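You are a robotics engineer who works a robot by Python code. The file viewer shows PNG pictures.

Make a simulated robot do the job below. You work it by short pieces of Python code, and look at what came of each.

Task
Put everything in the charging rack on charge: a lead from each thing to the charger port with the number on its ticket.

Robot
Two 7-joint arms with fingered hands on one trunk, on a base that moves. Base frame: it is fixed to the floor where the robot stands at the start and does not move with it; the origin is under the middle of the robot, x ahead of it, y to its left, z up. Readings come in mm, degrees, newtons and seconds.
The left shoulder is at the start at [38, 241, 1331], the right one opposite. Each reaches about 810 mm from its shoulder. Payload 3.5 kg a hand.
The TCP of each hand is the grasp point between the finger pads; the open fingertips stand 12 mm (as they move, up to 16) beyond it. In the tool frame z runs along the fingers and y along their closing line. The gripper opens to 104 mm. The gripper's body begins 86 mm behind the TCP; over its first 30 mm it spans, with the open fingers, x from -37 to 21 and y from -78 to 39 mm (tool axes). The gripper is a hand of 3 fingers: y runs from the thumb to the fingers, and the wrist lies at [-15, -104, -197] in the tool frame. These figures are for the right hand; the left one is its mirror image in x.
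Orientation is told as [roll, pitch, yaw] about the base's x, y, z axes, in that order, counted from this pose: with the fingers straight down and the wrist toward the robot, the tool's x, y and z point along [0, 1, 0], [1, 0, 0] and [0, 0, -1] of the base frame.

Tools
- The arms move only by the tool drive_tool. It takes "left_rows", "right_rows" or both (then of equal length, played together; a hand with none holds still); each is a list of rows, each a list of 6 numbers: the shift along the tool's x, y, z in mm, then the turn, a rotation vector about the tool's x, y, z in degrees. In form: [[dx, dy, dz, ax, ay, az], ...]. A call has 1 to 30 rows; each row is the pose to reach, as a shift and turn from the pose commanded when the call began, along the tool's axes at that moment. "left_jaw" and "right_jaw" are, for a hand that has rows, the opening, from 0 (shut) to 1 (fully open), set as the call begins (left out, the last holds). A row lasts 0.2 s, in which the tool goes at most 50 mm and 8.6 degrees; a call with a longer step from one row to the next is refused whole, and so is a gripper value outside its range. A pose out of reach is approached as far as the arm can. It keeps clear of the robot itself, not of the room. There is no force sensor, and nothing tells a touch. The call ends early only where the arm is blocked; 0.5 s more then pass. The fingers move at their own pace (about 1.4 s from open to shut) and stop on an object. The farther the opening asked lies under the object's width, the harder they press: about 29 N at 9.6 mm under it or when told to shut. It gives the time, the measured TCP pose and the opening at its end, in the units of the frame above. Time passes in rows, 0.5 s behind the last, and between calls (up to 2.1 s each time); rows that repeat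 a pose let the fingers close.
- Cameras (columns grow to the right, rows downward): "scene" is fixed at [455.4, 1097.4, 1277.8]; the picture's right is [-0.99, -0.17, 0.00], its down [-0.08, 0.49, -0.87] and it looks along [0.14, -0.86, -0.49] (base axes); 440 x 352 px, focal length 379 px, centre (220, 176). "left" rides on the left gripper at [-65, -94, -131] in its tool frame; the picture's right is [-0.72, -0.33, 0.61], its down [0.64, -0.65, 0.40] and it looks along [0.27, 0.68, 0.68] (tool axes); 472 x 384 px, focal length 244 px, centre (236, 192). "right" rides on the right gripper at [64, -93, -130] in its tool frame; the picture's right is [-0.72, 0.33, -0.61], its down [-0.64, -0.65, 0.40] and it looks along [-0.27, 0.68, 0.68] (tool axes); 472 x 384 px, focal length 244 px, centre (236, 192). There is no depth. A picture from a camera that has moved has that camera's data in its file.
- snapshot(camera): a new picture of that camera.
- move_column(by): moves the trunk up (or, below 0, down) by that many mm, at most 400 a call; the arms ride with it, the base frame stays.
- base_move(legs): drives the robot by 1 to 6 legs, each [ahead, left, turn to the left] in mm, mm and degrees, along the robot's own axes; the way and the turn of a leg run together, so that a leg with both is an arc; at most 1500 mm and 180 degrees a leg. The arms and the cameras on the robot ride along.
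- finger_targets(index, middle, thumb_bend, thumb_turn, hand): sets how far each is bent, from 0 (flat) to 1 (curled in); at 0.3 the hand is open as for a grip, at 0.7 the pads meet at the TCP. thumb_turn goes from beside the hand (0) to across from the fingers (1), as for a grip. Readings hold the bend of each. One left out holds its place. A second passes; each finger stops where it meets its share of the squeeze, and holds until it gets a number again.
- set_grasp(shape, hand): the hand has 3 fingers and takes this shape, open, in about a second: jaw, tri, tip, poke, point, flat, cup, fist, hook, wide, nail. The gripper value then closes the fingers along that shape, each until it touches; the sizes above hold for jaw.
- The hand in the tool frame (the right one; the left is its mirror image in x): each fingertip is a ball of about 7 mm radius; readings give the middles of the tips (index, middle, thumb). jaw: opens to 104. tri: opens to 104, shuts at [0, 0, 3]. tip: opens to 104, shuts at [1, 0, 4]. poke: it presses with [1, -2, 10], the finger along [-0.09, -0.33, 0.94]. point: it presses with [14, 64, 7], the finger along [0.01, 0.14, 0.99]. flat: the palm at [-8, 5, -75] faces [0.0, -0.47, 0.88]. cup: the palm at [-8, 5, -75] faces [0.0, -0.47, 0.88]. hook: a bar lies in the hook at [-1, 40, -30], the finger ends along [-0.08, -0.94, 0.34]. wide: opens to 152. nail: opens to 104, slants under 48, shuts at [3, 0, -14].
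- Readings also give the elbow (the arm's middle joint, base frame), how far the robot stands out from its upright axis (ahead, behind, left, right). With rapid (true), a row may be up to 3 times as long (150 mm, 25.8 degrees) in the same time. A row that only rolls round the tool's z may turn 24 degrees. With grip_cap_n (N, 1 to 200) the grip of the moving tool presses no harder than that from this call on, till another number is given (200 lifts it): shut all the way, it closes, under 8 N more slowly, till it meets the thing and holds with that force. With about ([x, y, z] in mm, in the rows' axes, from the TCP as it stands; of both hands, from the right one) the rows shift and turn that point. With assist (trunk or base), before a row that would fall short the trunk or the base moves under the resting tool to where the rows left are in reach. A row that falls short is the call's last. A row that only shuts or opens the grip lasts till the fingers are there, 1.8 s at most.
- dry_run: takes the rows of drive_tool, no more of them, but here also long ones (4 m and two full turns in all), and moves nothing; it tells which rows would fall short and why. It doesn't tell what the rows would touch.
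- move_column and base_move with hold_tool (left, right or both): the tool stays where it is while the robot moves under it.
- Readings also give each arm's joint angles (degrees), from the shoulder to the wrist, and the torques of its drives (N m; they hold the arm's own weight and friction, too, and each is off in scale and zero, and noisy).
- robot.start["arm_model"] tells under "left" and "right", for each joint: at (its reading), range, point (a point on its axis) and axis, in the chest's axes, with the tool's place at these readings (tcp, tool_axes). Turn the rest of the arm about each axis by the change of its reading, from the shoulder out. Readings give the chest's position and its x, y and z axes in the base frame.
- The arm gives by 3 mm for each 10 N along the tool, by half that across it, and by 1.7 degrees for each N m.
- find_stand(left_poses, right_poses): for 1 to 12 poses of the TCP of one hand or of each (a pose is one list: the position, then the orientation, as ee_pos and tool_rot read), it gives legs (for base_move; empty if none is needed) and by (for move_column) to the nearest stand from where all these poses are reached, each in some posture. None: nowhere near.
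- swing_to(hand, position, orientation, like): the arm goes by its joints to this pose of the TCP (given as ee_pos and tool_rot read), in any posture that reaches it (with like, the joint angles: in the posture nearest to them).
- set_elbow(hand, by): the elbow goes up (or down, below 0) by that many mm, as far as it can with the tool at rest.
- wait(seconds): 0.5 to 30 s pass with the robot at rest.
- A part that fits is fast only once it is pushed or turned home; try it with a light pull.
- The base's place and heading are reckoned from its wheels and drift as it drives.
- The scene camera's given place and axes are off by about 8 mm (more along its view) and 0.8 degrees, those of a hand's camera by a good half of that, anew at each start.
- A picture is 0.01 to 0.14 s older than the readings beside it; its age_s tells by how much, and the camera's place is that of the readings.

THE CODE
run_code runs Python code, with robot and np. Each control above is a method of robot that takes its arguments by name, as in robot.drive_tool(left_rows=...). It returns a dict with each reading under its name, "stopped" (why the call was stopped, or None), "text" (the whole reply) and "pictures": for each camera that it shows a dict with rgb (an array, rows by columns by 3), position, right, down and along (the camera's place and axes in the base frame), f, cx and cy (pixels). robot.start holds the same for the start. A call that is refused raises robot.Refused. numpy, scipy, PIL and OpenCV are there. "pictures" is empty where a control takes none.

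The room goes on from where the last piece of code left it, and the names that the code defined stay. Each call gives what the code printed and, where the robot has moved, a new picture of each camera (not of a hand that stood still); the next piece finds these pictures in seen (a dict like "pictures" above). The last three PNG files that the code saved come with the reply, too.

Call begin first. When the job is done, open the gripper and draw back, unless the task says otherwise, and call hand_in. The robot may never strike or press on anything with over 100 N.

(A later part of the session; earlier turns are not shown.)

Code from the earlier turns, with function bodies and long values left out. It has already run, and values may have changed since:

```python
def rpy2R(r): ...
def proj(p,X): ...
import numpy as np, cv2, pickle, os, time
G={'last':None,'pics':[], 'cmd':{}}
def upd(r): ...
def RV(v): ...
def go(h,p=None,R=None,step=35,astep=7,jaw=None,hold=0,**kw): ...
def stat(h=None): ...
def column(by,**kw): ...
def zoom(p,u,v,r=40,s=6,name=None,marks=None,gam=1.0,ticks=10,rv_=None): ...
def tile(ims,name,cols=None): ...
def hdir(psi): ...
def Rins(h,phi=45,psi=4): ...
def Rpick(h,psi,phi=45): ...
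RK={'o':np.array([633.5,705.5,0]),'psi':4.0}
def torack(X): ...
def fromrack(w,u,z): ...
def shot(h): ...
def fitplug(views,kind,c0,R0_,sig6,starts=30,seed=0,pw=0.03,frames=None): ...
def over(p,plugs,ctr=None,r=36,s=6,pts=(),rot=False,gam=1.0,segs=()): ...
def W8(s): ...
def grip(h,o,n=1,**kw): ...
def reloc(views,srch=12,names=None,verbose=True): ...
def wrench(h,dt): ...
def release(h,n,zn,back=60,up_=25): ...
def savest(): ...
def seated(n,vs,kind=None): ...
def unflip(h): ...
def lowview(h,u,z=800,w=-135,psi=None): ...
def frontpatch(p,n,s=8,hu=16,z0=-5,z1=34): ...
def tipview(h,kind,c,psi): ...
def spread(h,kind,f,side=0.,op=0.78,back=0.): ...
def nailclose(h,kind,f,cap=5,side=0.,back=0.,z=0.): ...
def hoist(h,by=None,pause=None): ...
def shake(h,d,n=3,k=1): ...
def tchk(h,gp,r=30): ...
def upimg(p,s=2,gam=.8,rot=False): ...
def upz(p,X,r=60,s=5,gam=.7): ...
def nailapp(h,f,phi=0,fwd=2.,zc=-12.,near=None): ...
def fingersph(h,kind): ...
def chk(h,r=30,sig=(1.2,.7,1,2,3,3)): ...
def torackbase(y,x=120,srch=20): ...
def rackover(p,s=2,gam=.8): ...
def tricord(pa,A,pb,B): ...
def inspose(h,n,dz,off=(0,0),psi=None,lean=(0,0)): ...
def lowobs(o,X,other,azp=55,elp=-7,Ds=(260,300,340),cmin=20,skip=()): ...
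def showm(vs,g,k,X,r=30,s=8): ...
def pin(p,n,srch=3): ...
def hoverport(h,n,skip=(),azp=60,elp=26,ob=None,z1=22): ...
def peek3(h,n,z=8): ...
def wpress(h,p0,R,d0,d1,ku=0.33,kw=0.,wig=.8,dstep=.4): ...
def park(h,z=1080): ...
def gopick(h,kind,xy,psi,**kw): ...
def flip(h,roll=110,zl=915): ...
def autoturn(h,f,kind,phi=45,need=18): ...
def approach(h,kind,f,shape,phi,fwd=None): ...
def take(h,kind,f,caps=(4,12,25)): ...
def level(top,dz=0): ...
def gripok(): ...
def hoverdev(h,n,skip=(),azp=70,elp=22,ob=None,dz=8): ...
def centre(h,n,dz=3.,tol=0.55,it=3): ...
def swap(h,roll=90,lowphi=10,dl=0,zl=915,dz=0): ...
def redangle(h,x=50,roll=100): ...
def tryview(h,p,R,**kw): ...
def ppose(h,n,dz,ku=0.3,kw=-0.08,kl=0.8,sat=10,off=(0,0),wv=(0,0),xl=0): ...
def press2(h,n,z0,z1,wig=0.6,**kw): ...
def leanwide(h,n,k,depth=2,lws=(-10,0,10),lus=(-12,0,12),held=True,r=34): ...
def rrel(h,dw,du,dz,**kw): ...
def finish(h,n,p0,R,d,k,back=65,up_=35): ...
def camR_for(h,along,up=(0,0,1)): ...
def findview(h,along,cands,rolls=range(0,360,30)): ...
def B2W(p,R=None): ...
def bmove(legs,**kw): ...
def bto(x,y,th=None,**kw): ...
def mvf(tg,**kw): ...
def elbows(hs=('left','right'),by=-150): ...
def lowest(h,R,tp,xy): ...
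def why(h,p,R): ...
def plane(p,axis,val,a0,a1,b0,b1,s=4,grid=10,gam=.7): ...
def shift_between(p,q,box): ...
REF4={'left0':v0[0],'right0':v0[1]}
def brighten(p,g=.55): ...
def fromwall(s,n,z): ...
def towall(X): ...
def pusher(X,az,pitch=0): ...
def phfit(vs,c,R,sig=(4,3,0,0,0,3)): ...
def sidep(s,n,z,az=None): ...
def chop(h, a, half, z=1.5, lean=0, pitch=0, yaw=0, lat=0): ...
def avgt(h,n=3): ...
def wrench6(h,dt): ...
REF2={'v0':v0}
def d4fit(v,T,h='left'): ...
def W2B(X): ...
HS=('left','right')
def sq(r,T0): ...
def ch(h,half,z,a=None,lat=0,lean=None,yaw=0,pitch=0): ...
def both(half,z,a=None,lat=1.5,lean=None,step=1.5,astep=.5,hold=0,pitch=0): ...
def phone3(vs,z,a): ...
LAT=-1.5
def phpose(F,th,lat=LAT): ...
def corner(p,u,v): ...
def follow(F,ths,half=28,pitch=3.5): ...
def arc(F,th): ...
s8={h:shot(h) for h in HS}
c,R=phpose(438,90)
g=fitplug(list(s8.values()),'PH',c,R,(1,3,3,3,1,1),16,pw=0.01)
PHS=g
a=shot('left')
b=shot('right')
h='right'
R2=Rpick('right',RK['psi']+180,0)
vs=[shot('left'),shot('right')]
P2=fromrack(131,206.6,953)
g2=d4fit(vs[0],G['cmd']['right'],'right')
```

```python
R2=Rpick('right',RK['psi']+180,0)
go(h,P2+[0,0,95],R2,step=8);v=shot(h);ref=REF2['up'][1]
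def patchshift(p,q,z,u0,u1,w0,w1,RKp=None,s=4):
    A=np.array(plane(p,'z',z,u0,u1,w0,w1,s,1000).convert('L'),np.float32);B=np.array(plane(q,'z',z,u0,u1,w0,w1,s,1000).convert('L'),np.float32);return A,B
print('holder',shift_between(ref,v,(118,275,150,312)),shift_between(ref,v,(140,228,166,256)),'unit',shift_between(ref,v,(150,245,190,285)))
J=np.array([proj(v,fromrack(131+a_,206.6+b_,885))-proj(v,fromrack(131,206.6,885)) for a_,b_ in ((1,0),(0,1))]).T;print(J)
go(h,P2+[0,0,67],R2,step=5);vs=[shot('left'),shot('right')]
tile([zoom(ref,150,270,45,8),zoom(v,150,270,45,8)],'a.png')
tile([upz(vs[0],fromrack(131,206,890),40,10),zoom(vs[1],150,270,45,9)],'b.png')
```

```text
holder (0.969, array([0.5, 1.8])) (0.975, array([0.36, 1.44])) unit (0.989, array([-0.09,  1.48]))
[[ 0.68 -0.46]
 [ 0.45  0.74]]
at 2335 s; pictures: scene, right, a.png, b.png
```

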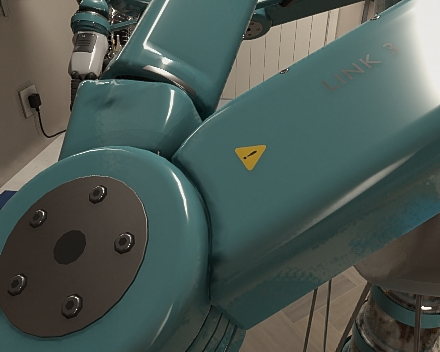

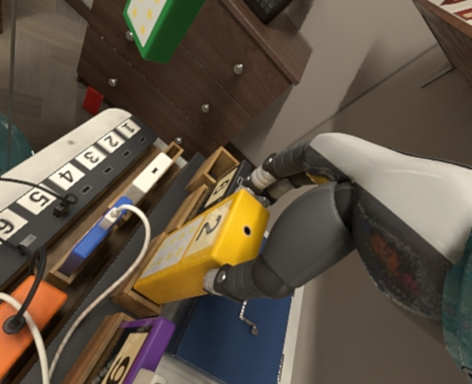

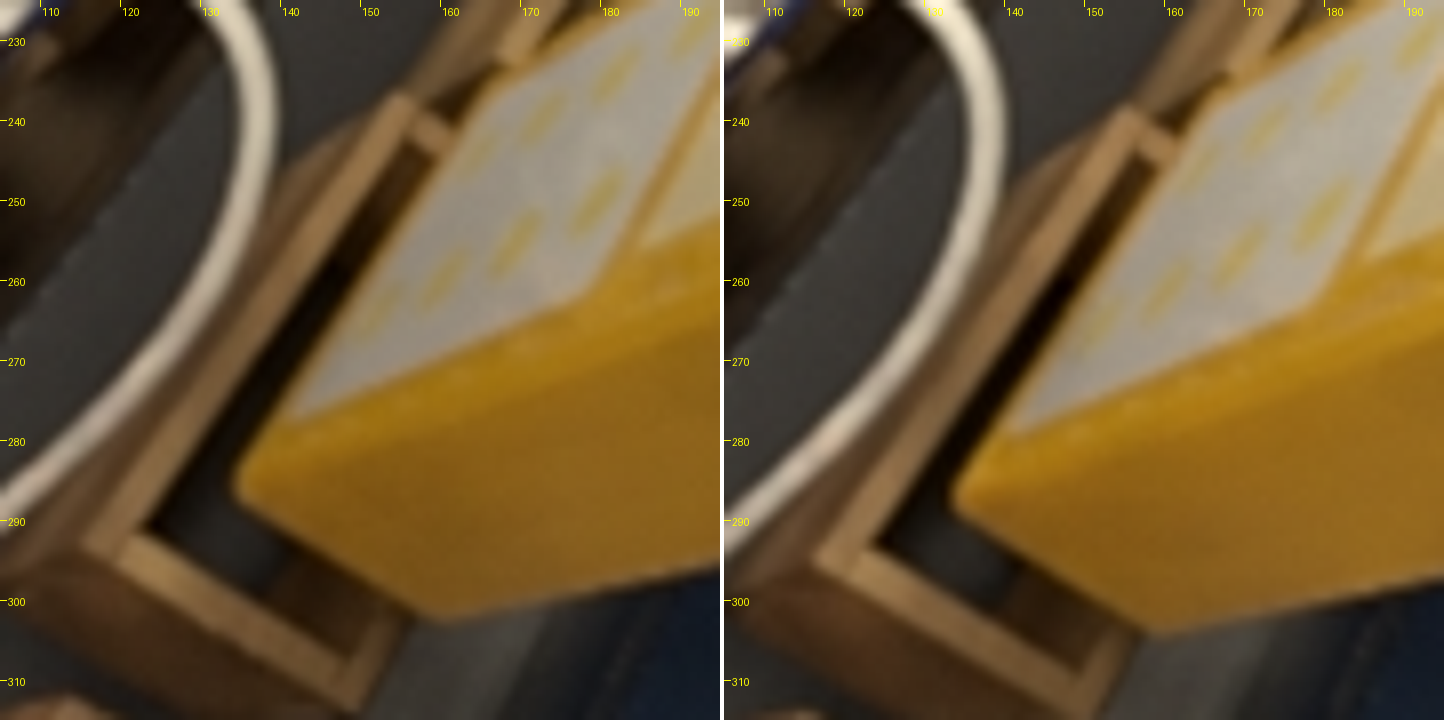

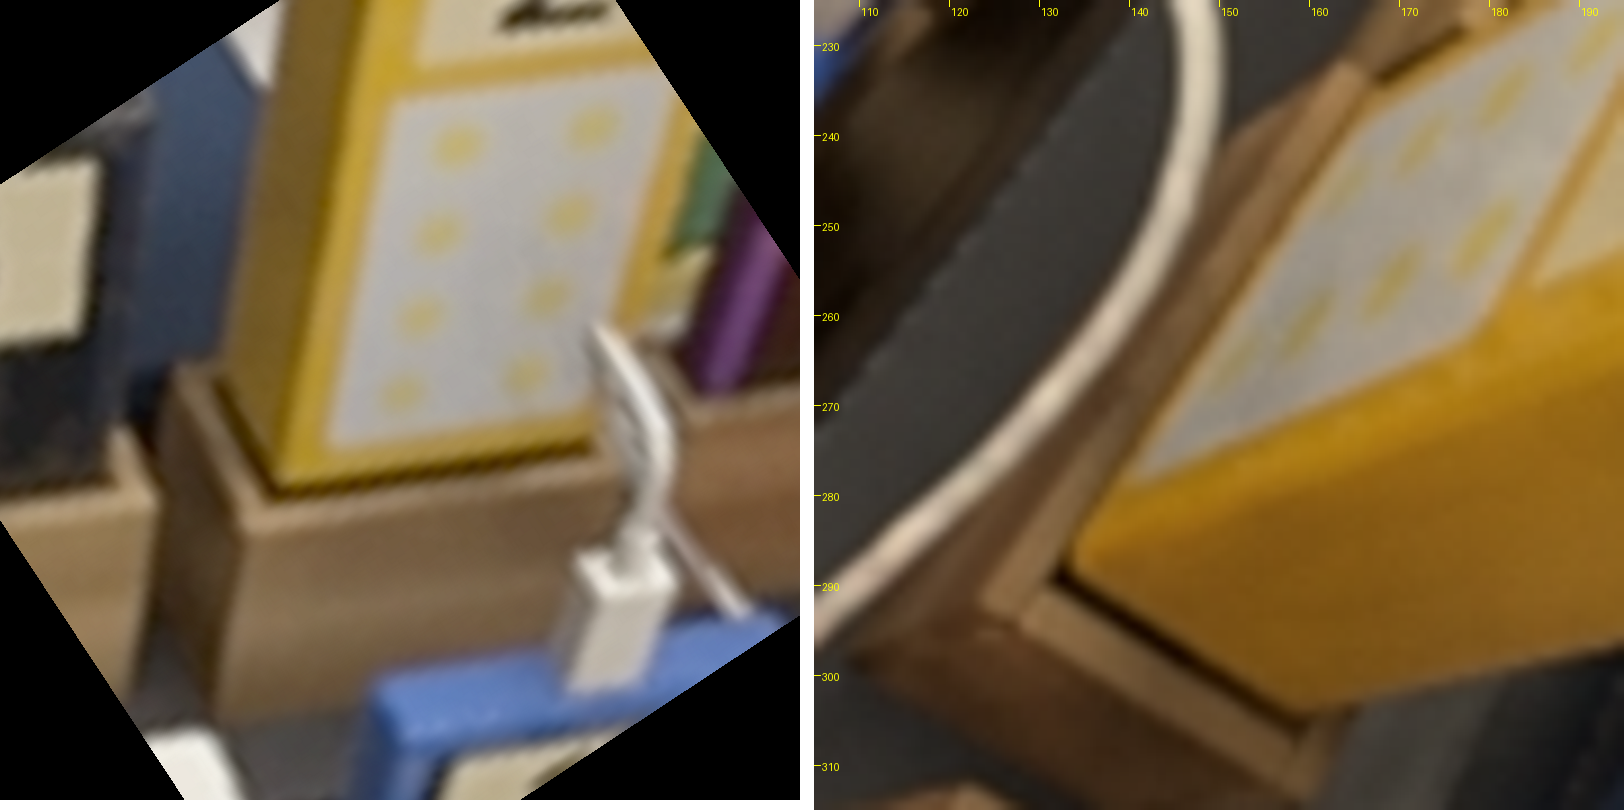

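```python
def lowerin(h,P,R,dzs,emax=2.6,fmax=6.5):
    t0=avgt(h,2);G['contact'][h]=True
    for dz in dzs:
        r=go(h,P+[0,0,dz],R,step=3);F=wrench(h,np.array(r[h+'_joint torques'])-t0);e=G['meas'][h][0]-G['cmd'][h][0];print(dz,e.round(1),F.round(1),r[h+'_fingertips'][0::2])
        if e[2]>emax or F[2]>fmax: print('resists');return dz
    return None
Pi=fromrack(131.5,206.5,953);go(h,Pi+[0,0,66],R2,step=1)
res=lowerin(h,Pi,R2,(62,59,56,52,45,30,15,8,4,2))
vs=[shot('left'),shot('right')];tile([upz(vs[0],fromrack(131,206,930),55,7),zoom(vs[1],200,245,80,5)],'a.png')
```

```text
62 [-0.3 -1.2  0.3] [-0.6 -0.9 -0.1] [[9.5, 36.0, 3.6], [-0.2, -38.5, 2.7]]
59 [ 0.1 -1.3  2.8] [-0.1 -1.9  5.2] [[9.5, 36.0, 3.6], [-0.2, -38.5, 2.7]]
resists
at 2338 s; pictures: scene, right, a.png
```

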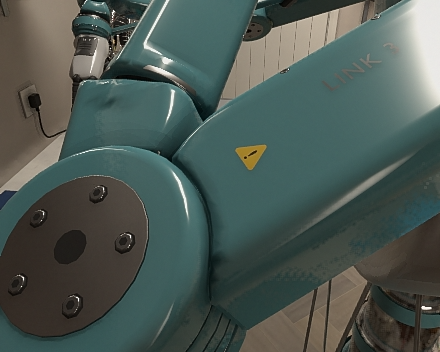

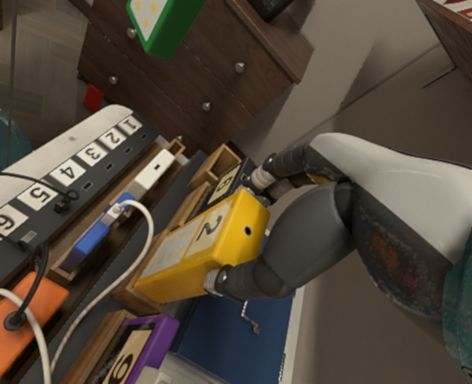

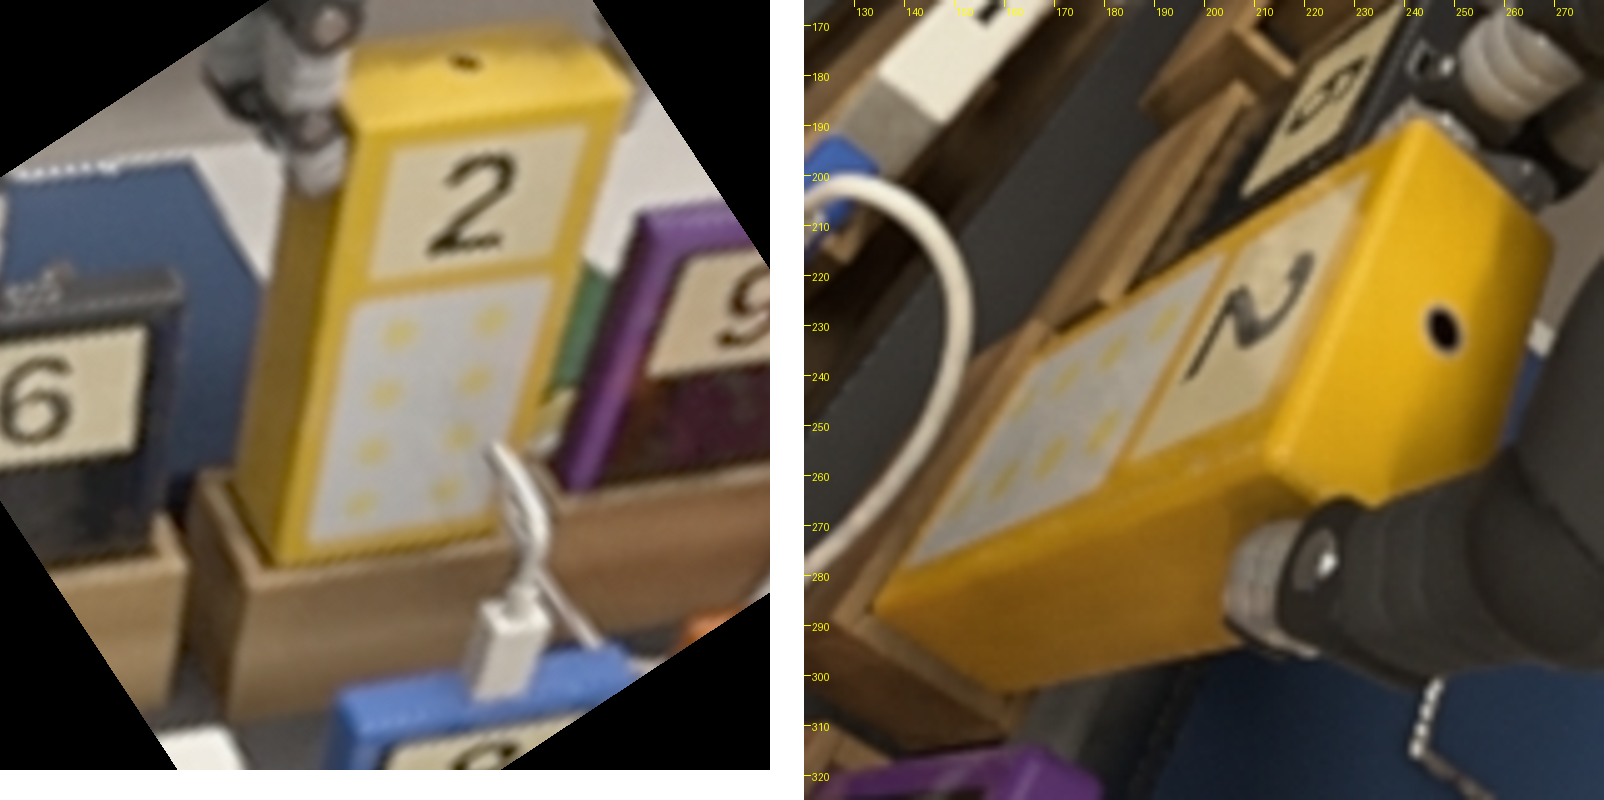

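```python
go(h,Pi+[0,0,65],R2,step=2);Pi=fromrack(131.4,205.2,953);go(h,Pi+[0,0,65],R2,step=1)
res=lowerin(h,Pi,R2,(61,58,55,50,40,25,12,6,3))
vs=[shot('left'),shot('right')];tile([upz(vs[0],fromrack(131,206,920),45,9),zoom(vs[1],170,260,55,7)],'a.png')
```

```text
61 [-0.3  1.3  0.7] [ 0.6 -0.2  2. ] [[9.5, 36.0, 3.6], [-0.2, -38.5, 2.7]]
58 [ 0.2 -0.6  4.1] [ 0.4 -1.9  7.2] [[9.5, 36.0, 3.6], [-1.3, -38.6, 2.9]]
resists
at 2342 s; pictures: scene, a.png
```

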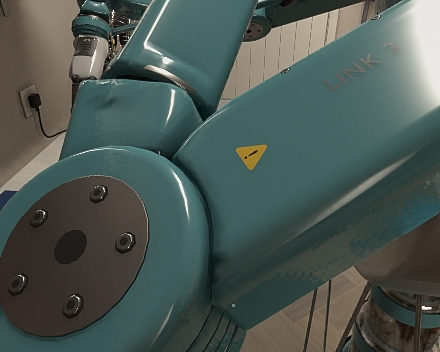

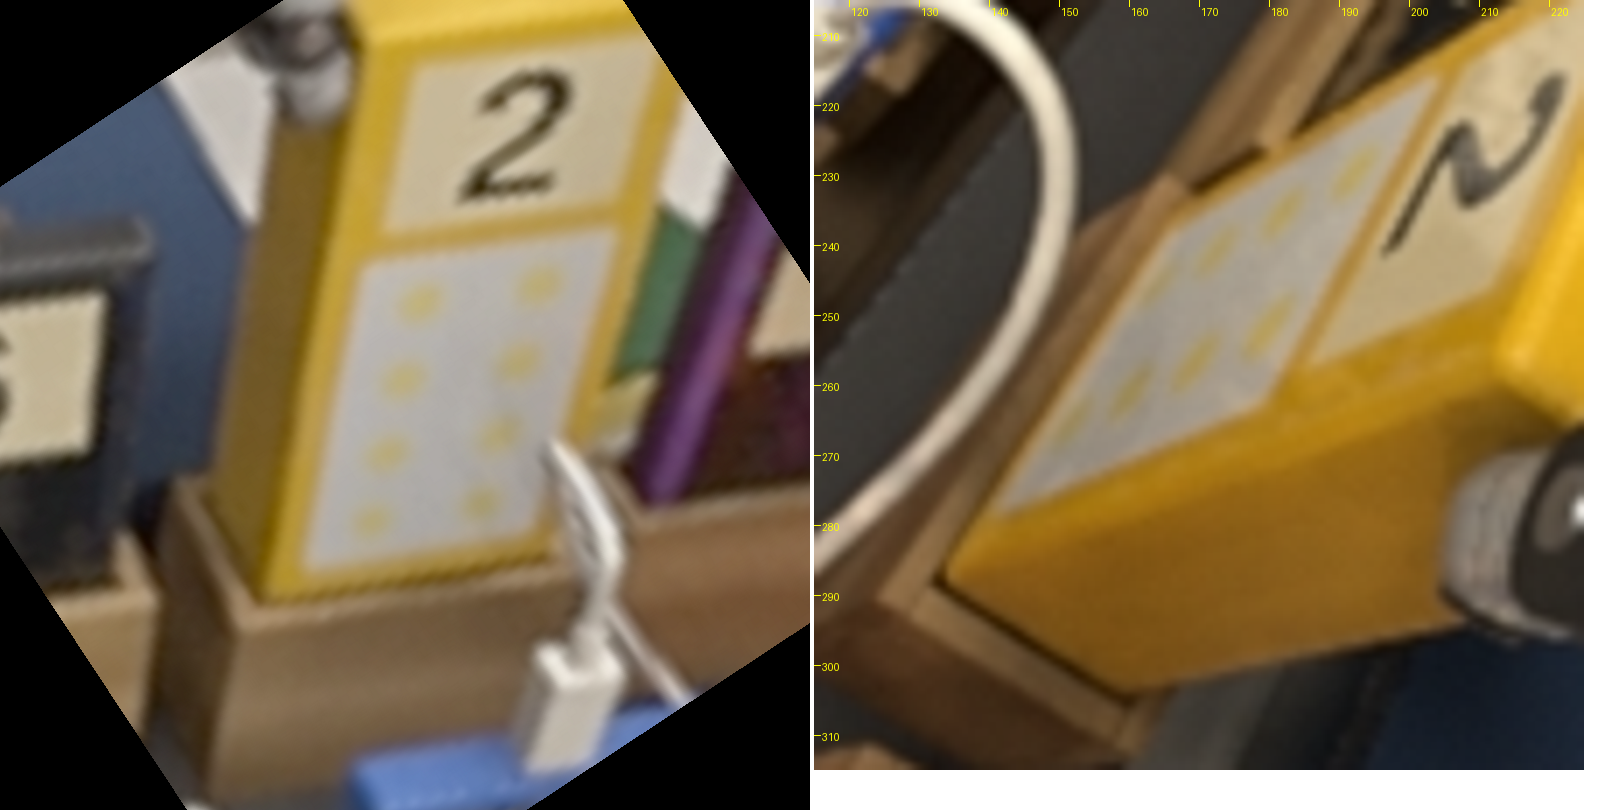

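```python
def probe(h,P0,R,offs,ztop,ztry,emax=2.3,fmax=4.5):
    for o in offs:
        c=G['cmd'][h][0];go(h,[c[0],c[1],P0[2]+ztop],R,step=2)
        P=P0+o[0]*hdir(RK['psi'])-o[1]*hdir(RK['psi']+90);r=go(h,P+[0,0,ztop],R,step=1.5);t0=np.array(r[h+'_joint torques'])
        r=go(h,P+[0,0,ztry],R,step=1.5);F=wrench(h,np.array(r[h+'_joint torques'])-t0);e=G['meas'][h][0]-G['cmd'][h][0];print(o,e.round(1),F.round(1))
        if F[2]<fmax and e[2]<emax: return P
    go(h,P+[0,0,ztop],R,step=2)
Pn=probe(h,fromrack(130.6,205.9,953),R2,[(0,0),(-.8,0),(.8,0),(0,.6),(0,-.6)],64.5,57.5)
vs=[shot('left'),shot('right')];tile([upz(vs[0],fromrack(131,206,920),45,9),zoom(vs[1],170,260,55,7)],'a.png')
```

```text
(0, 0) [ 0.1 -0.8  3.6] [ 1.2 -1.3  6.5]
(-0.8, 0) [-0.4  0.6  3.2] [ 0.1 -1.8  7.1]
(0.8, 0) [1.2 0.5 3.8] [ 0.  -1.2  7.1]
(0, 0.6) [-0.2 -0.9  3.9] [ 0.6 -1.   6.7]
(0, -0.6) [-0.3 -1.2  3.7] [ 0.7 -1.3  7.1]
at 2357 s; pictures: scene, a.png
```

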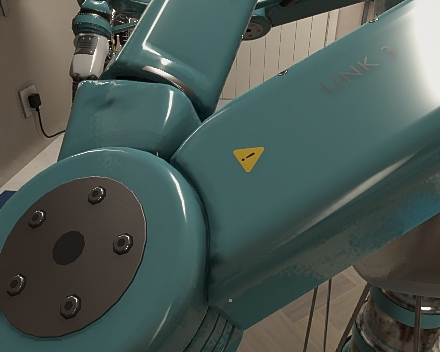

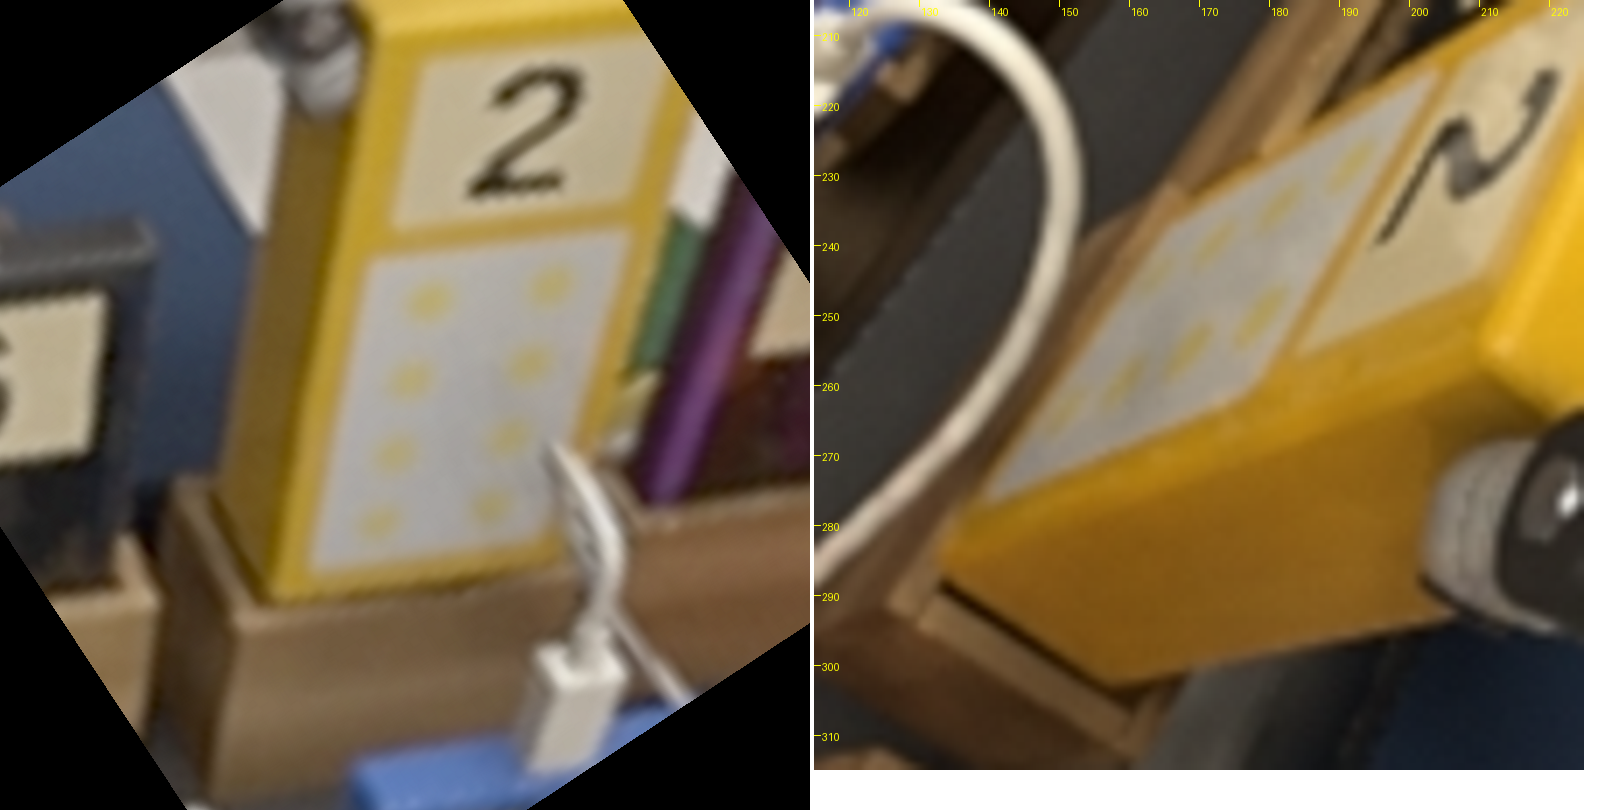

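```python
src='''
def cornerpose(h,R0,Ct,X,su,sw,tu,tw):
    """unit's corner Ct (tool) at rack point X; top leans toward su*u by tu and toward sw*w by tw"""
    w=hdir(RK['psi']);u=-hdir(RK['psi']+90);z=np.array([0,0,1.])
    R=RV(np.cross(z,u)*su*tu)@RV(np.cross(z,w)*sw*tw)@R0;return fromrack(*X)-R@np.array(Ct,float),R
def cstep(h,T,t0,step=1.5,astep=1.):
    r=go(h,*T,step=step,astep=astep);F=wrench(h,np.array(r[h+'_joint torques'])-t0);e=G['meas'][h][0]-G['cmd'][h][0];Rr=np.array([hdir(RK['psi']),-hdir(RK['psi']+90),[0,0,1]])
    print('e',(Rr@e).round(1),'F',(Rr@F).round(1),r[h+'_fingertips']);return e[2],F[2]
'''
open('/workdir/lib31.py','a').write(src);exec(src)
print(G['last']['right_fingertips']);g2=d4fit(vs[0],G['cmd']['right'],'right')
CT=[17,-32.5,128.5]
cp=lambda dw,du,dz,tu,tw:cornerpose('right',R2,CT,(113.7+dw,238.1+du,885+dz),1,-1,tu,tw)
go(h,*cp(3,-5,6,7,4),step=3,astep=1);t0=avgt(h,2)
cstep(h,cp(3,-5,-1.5,7,4),t0);vs1=[shot('left'),shot('right')]
cstep(h,cp(-1.5,-3,-1.7,7,4),t0);cstep(h,cp(-1.5,1,-2,7,4),t0);e,F=cstep(h,cp(-1.5,1,-5,7,2.5),t0)
vs=[shot('left'),shot('right')];tile([upz(vs1[0],fromrack(131,206,900),35,9),zoom(vs1[1],150,275,35,9),upz(vs[0],fromrack(131,206,900),35,9),zoom(vs[1],150,275,35,9)],'a.png',2)
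```

```text
[[8.4, 36.1, 4.4], [-9.2, 35.6, 4.1], [0.8, -38.5, 2.5]]
right unit in hand: bottom [ -1.   -1.2 129.6] axis [-0.03 -0.02  1.  ] wide [-0.01  1.    0.02] 2.72
e [-0.2  0.4  1.5] F [-0.4  0.2  4.1] [[8.3, 36.2, 3.6], [-9.2, 35.6, 4.1], [-0.8, -38.5, 3.1]]
e [-1.  -0.5  1.7] F [ 1.7 -1.9  5.7] [[8.3, 36.2, 3.6], [-8.9, 36.8, 4.5], [-0.8, -38.5, 3.1]]
e [0.7 0.7 2.6] F [ 1.5 -2.2  6.4] [[9.0, 36.6, 3.7], [-8.9, 36.8, 4.5], [0.0, -38.2, 2.5]]
e [ 0.6 -0.3  5.8] F [ 0.8 -1.   9.6] [[9.0, 36.6, 3.7], [-8.9, 36.8, 4.5], [-0.4, -36.9, 2.3]]
at 2365 s; pictures: scene, right, a.png
```

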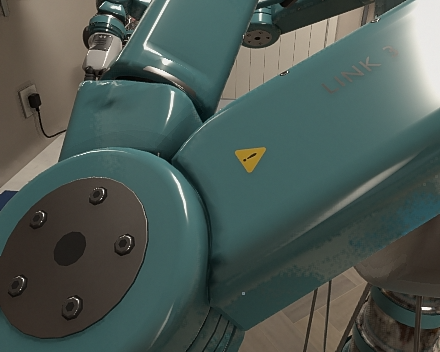

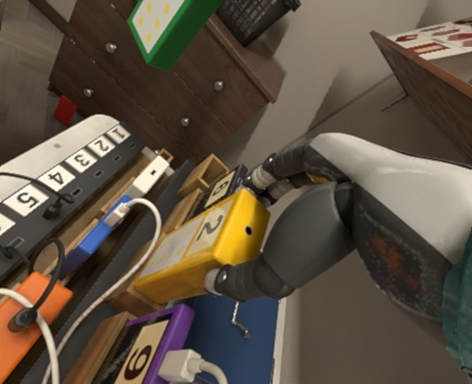

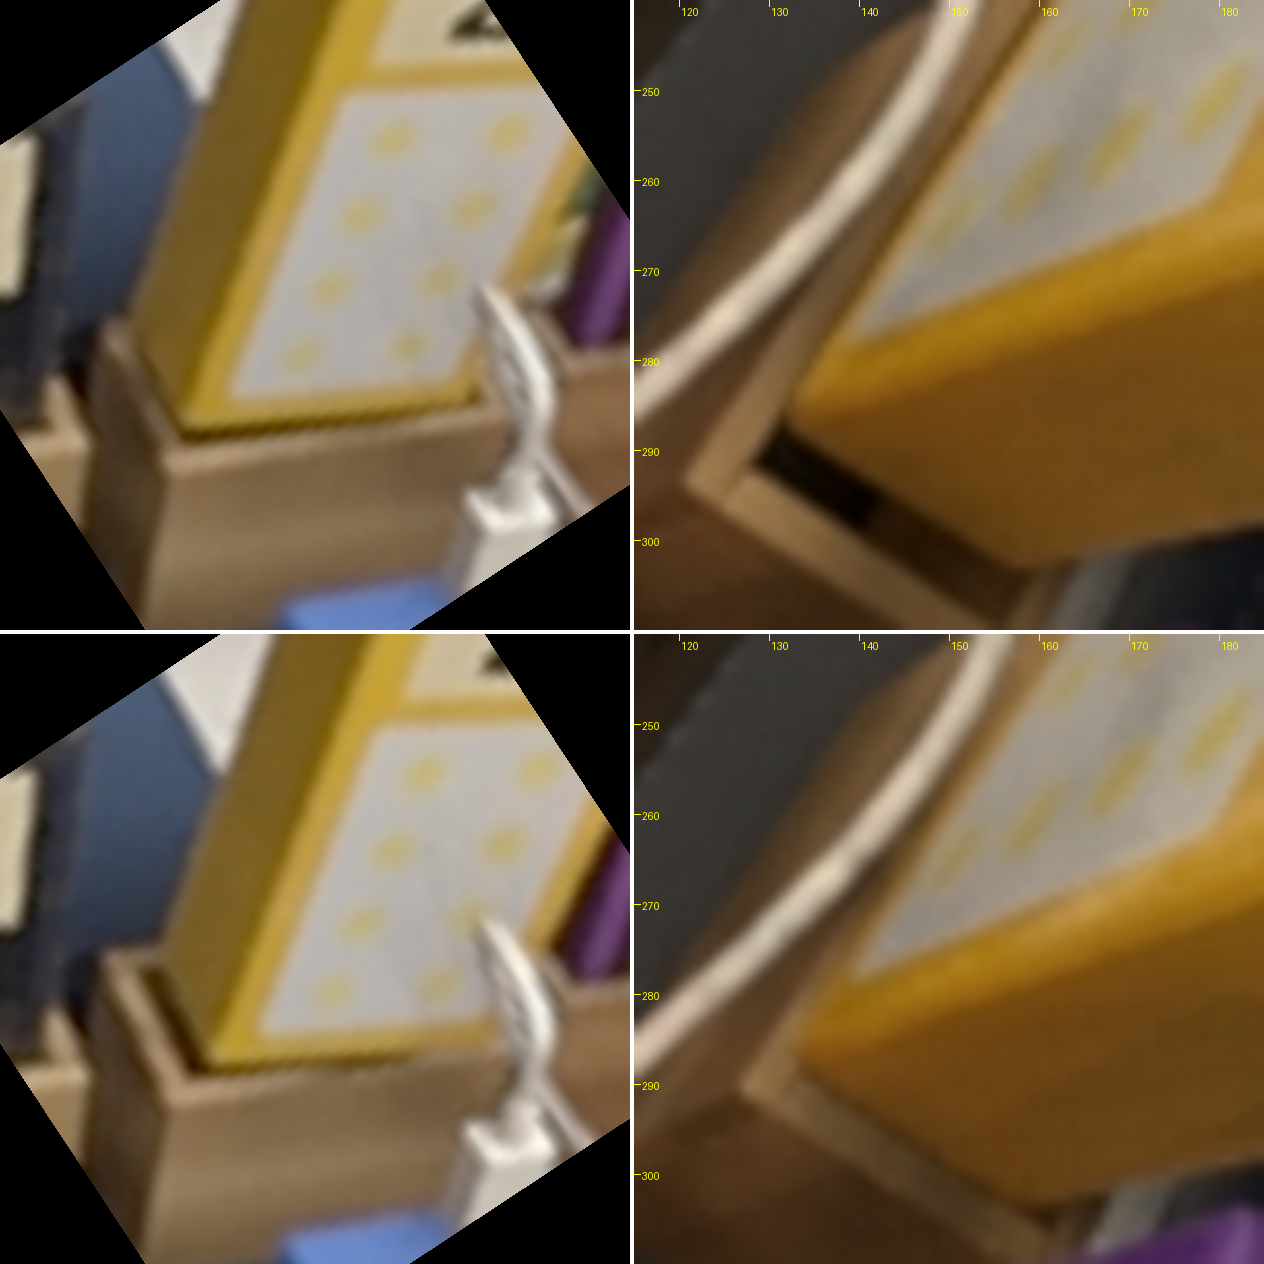

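```python
go(h,*cp(-1.5,1,5,7,2.5),step=2);go(h,*cp(3,-7,2.5,7,0),step=2,astep=1);W8(1)
v=shot(h);plane(v,'z',886,205,250,105,160,14,5,.6).save('a.png');print(G['last']['right_fingertips'])
```

```text
[[7.7, 36.1, 4.4], [-9.8, 36.3, 4.4], [-1.1, -38.4, 3.1]]
at 2369 s; pictures: scene, right, a.png
```

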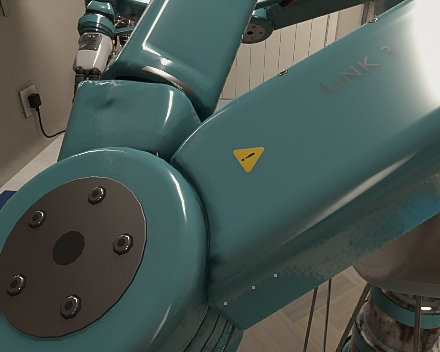

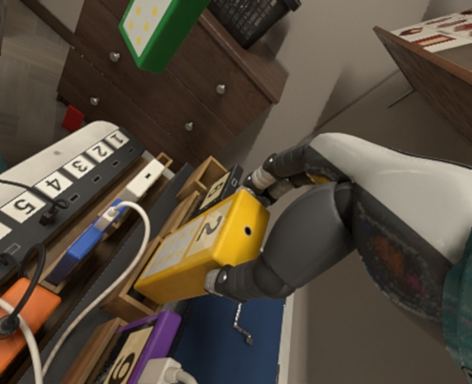

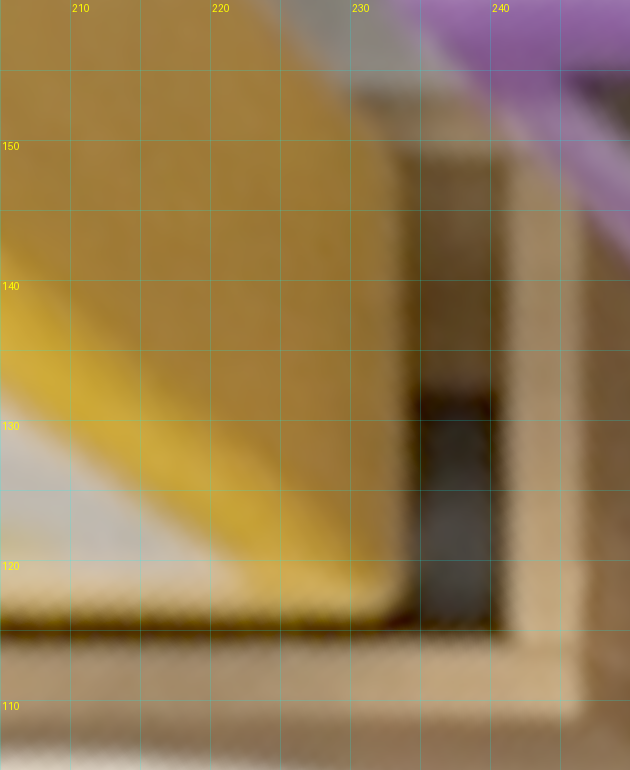

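```python
go(h,*cp(5.8,-6,4,7,3),step=2,astep=1);t0=avgt(h,2)
e,F=cstep(h,cp(5.8,-6,-1.0,7,3),t0);v1=shot(h)
e,F=cstep(h,cp(1.5,-6,-1.2,7,3),t0);v2=shot(h)
e,F=cstep(h,cp(1.2,-6,-4.5,7,1.5),t0);v3=shot(h)
tile([plane(v,'z',885,205,250,105,160,10,5,.6) for v in (v1,v2,v3)],'a.png')
```

```text
e [-1.4 -0.3 -0.3] F [ 0.8 -1.   0.3] [[7.7, 36.1, 4.4], [-9.8, 36.3, 4.4], [-1.1, -38.4, 3.1]]
e [-1.7 -1.2  1.5] F [ 0.8 -1.2  0.3] [[7.7, 36.1, 4.4], [-9.8, 36.3, 4.4], [-1.1, -38.4, 3.1]]
e [-2.   0.   1.1] F [-0.2  0.6  1.2] [[7.7, 36.1, 4.4], [-9.8, 36.3, 4.4], [-1.1, -38.4, 3.1]]
at 2374 s; pictures: scene, right, a.png
```

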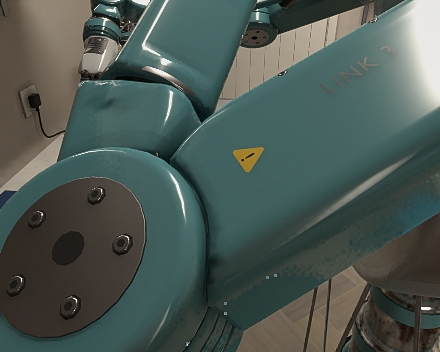

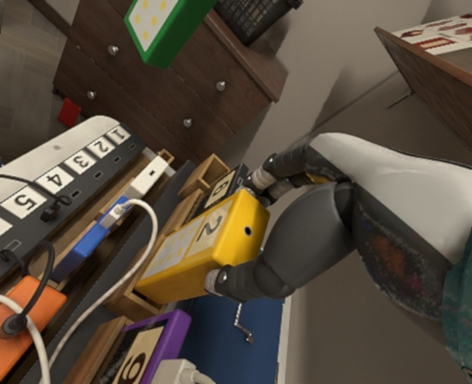

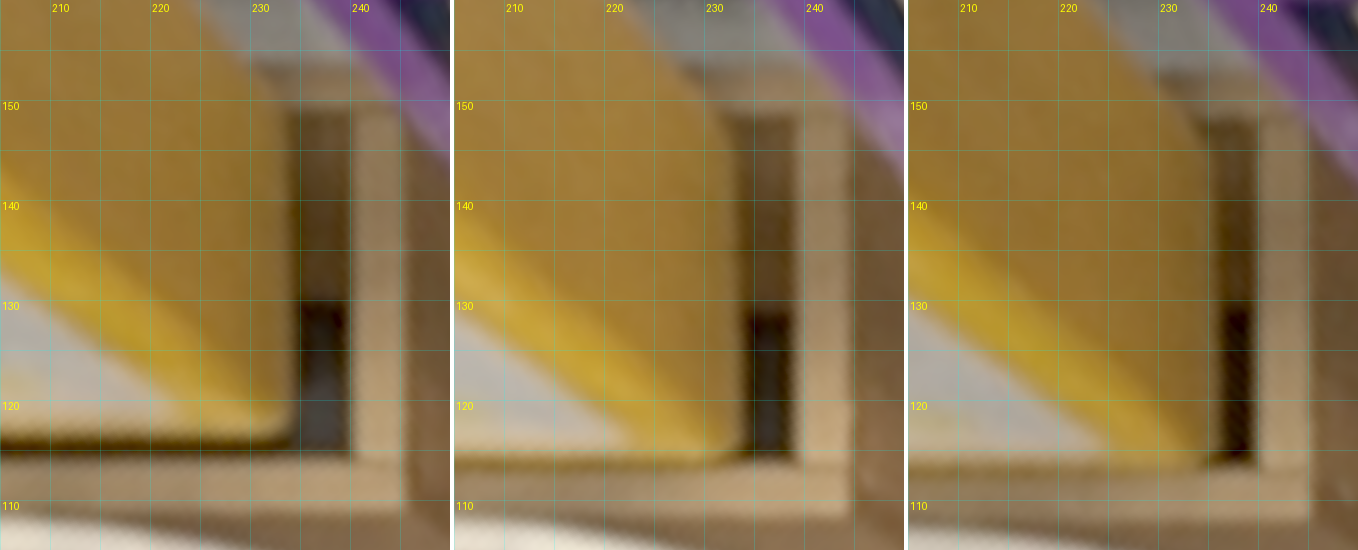

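```python
e,F=cstep(h,cp(1.8,1.2,-4.5,7,1),t0);e,F=cstep(h,cp(2,1.4,-4.8,2,.5),t0,astep=.7)
if F<4.5:
    for dz,du,tu in ((-9,.8,1.2),(-20,.3,1),(-35,0,1),(-48,0,1),(-55,0,1),(-58.5,0,1)):
        e,F=cstep(h,cp(2.2,du,dz,tu,-.6),t0,step=3)
        if F>6 or e>3: print('stop',dz);break
print(torack(G['cmd'][h][0]))
vs=[shot('left'),shot('right')];tile([upz(vs[0],fromrack(131,206,930),55,7),zoom(vs[1],200,245,80,5)],'a.png')
```

```text
e [-0.1 -2.3  1.3] F [ 0.8 -2.3 -0.2] [[7.7, 36.1, 4.4], [-9.5, 36.8, 3.9], [-1.1, -38.4, 3.1]]
e [-1.4 -0.4 -0.3] F [ 0.  -1.7  0.9] [[7.7, 36.1, 4.4], [-9.3, 36.1, 3.2], [-1.1, -38.4, 3.1]]
e [-1.6 -0.7 -0. ] F [ 0.3 -0.5 -0.3] [[7.7, 36.1, 4.4], [-9.3, 36.1, 3.2], [-1.1, -38.4, 3.1]]
e [-1.3 -1.1 -0.1] F [-0.2 -0.3  1.2] [[7.7, 36.1, 4.4], [-9.4, 36.9, 3.9], [-1.1, -38.4, 3.1]]
e [0.3 0.1 1. ] F [0.3 0.1 0.6] [[7.7, 36.1, 4.4], [-9.1, 36.3, 4.1], [-0.4, -37.5, 3.2]]
e [-2.1 -0.2  0.7] F [0.3 0.1 0.4] [[8.6, 35.4, 4.6], [-9.1, 36.3, 4.1], [-0.4, -37.5, 3.2]]
e [-0.   0.2 -1. ] F [0.6 0.2 0.8] [[8.6, 35.4, 4.6], [-9.1, 36.3, 4.1], [-0.4, -37.5, 3.2]]
e [-0.7  0.1 -0.2] F [ 0.6 -1.4  0.9] [[8.6, 35.4, 4.6], [-9.1, 36.3, 4.1], [-0.4, -37.5, 3.2]]
[134.24 207.84 955.36]
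at 2384 s; pictures: scene, right, a.png
```

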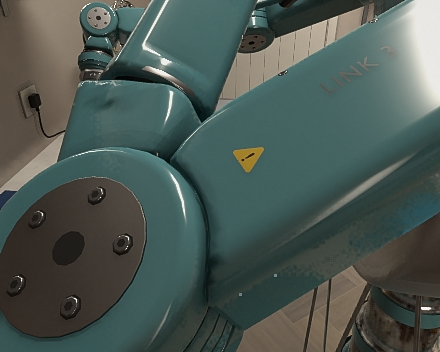

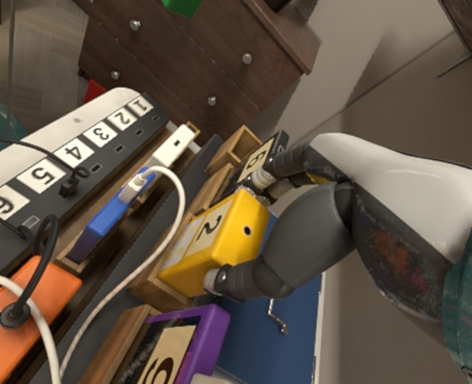

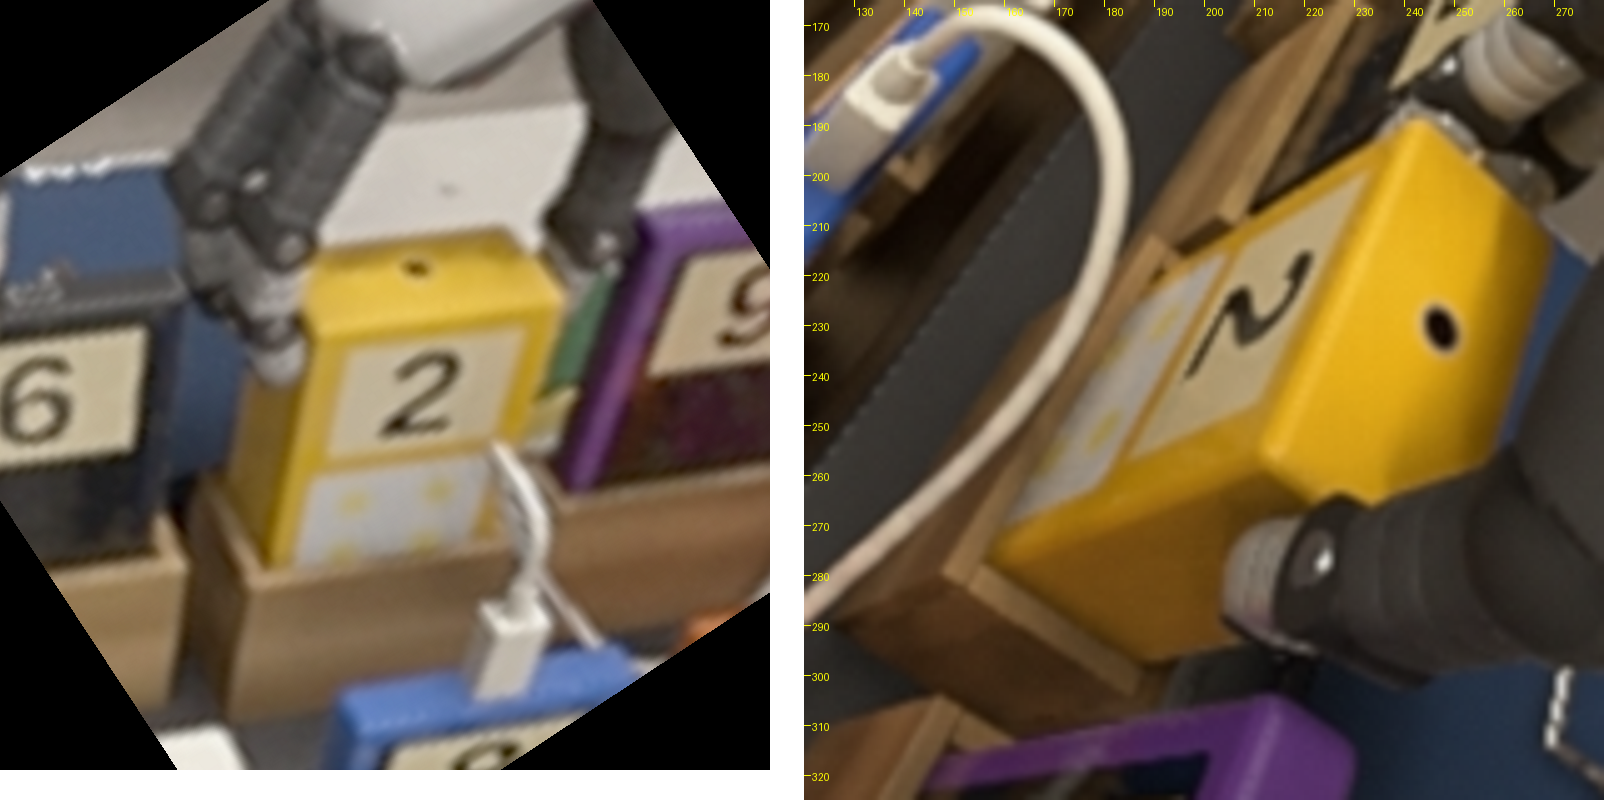

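```python
for dz in (-60,-61.5,-63):
    e,F=cstep(h,cp(1.5,0,dz,1,-.6),t0,step=1.5)
    if F>3.5: break
rrel(h,0,0,.8,step=1);grip(h,67/104,grip_cap_n=200);W8(.5);print(G['last']['right_fingertips']);rrel(h,0,.8,0,step=1)
t0=avgt(h,1);c=G['cmd'][h]
for dz in (8,18,30,70): cstep(h,(c[0]+[0,0,dz],c[1]),t0,step=4)
G['contact'][h]=False
vs=[shot('left'),shot('right')];reloc(vs,8)
tile([upz(vs[0],fromrack(131,206,940),70,6),plane(vs[1],'z',965,130,290,80,180,5,10)],'a.png')
open('/workdir/notes.txt','a').write('d2 returned (corner-first: cornerpose; holder clearance 0.7mm).\n')
```

```text
e [-0.3 -0.6  0.8] F [ 0.5 -0.1  1.8] [[8.6, 35.4, 4.6], [-9.1, 36.3, 4.1], [-0.4, -37.5, 3.2]]
e [-1.4 -0.1  2.4] F [-0.5  0.1  5.9] [[8.6, 35.4, 4.6], [-9.1, 36.3, 4.1], [-0.4, -37.5, 3.2]]
[[9.2, 40.8, 4.1], [-9.1, 43.2, 3.5], [0.6, -41.8, 2.9]]
e [-1.  -1.7 -0.1] F [ 0.5 -3.9 -2.1] [[8.6, 40.0, 3.7], [-10.4, 44.6, 4.3], [0.6, -41.8, 2.9]]
e [ 0.5 -0.1  0.8] F [-0.6 -3.2 -1.3] [[8.7, 41.2, 4.9], [-9.6, 43.7, 3.7], [0.6, -41.8, 2.9]]
e [-2.2 -0.5 -0. ] F [-1.2 -3.3 -0.4] [[9.0, 40.5, 4.2], [-9.2, 41.2, 4.2], [0.6, -41.8, 2.9]]
e [0.1 0.1 0.6] F [-1.1 -3.1 -1.6] [[9.0, 40.5, 4.2], [-9.2, 41.2, 4.2], [0.6, -41.8, 2.9]]
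reloc n 12 shift [ 0.29  0.53 -0.2   1.09] err med/max 0.49 1.14
reloc n 12 shift [-0.    0.01 -0.01  0.  ] err med/max 0.48 1.15
at 2393 s; pictures: scene, right, a.png
```

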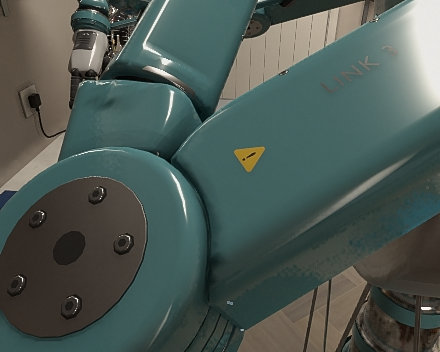

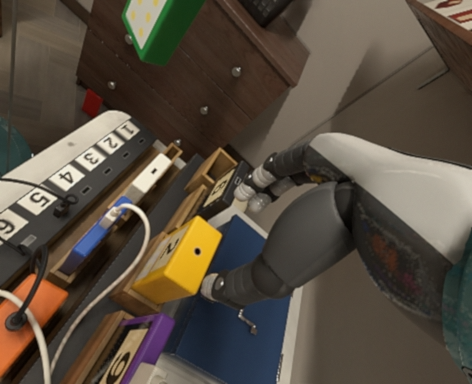

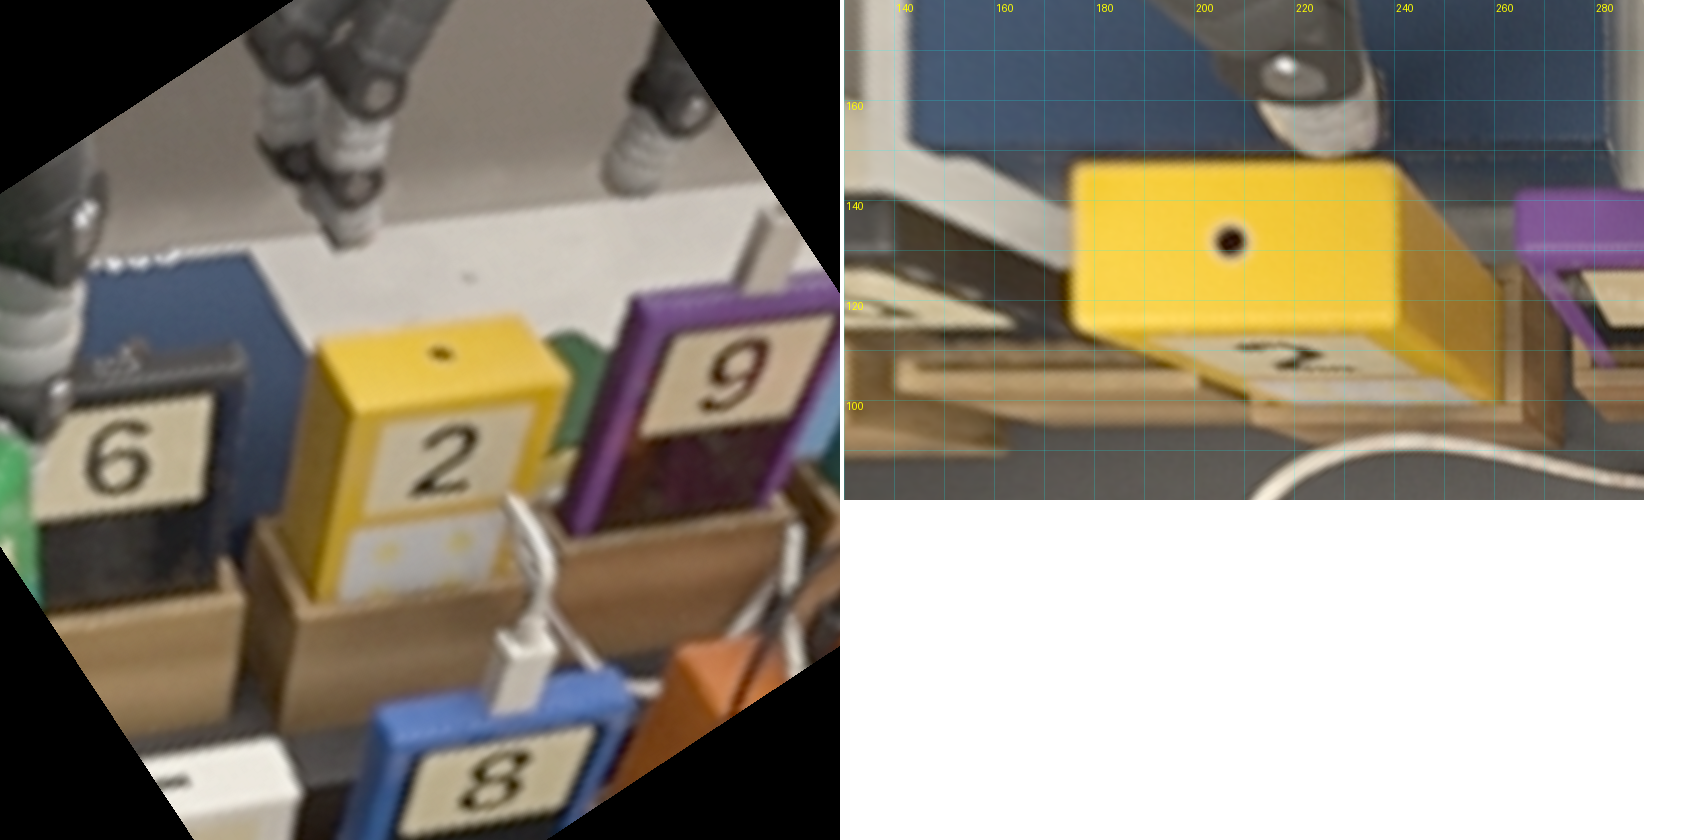

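```python
mvf({'right':[(G['cmd']['right'][0]+[-10,0,90],None),(fromrack(-20,170,1100),Rins('right',45,RK['psi']+10))]},step=12,astep=4)
upd(robot.set_grasp(shape='tip',hand='right'));grip('right',0.06)
bto(195,650)
h='left';vs=[shot('left'),shot('right')];reloc(vs,12);R4=Rpick('left',RK['psi']-180,0);P4=fromrack(131,14.8,953)
CT=[-17,-32.5,128]
cp=lambda dw,du,dz,tu,tw:cornerpose('left',R4,CT,(113.7+dw,-16.7+du,885+dz),-1,-1,tu,tw)
mvf({'left':[(P4+[-60,10,135],R4),(P4+[0,0,130],R4),(P4+[0,0,95],R4)]},step=10,astep=3)
vs=[shot('left'),shot('right')];reloc(vs,8);R4=Rpick('left',RK['psi']-180,0);print('unit',shift_between(REF4['up'][0],vs[0],(282,245,322,285)),G['last']['left_fingertips'])
go(h,*cp(0,7,12,7,0),step=4,astep=1);go(h,*cp(0,7,3,7,0),step=2);W8(1)
v=shot(h);plane(v,'z',886,-28,17,105,160,14,5,.6).save('a.png')
```

```text
reloc n 10 shift [-1.21 -1.21  0.14  0.45] err med/max 0.36 0.53
reloc n 10 shift [ 0.   -0.01  0.01  0.  ] err med/max 0.36 0.52
reloc n 8 shift [ 1.61  0.41  0.16 -0.91] err med/max 0.47 0.85
reloc n 8 shift [-0.   -0.01  0.01  0.01] err med/max 0.46 0.85
unit (0.979, array([1.04, 1.88])) [[-8.7, 36.9, 4.3], [8.9, 36.4, 3.4], [0.2, -37.6, 3.7]]
at 2414 s; pictures: scene, right, left, a.png
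```

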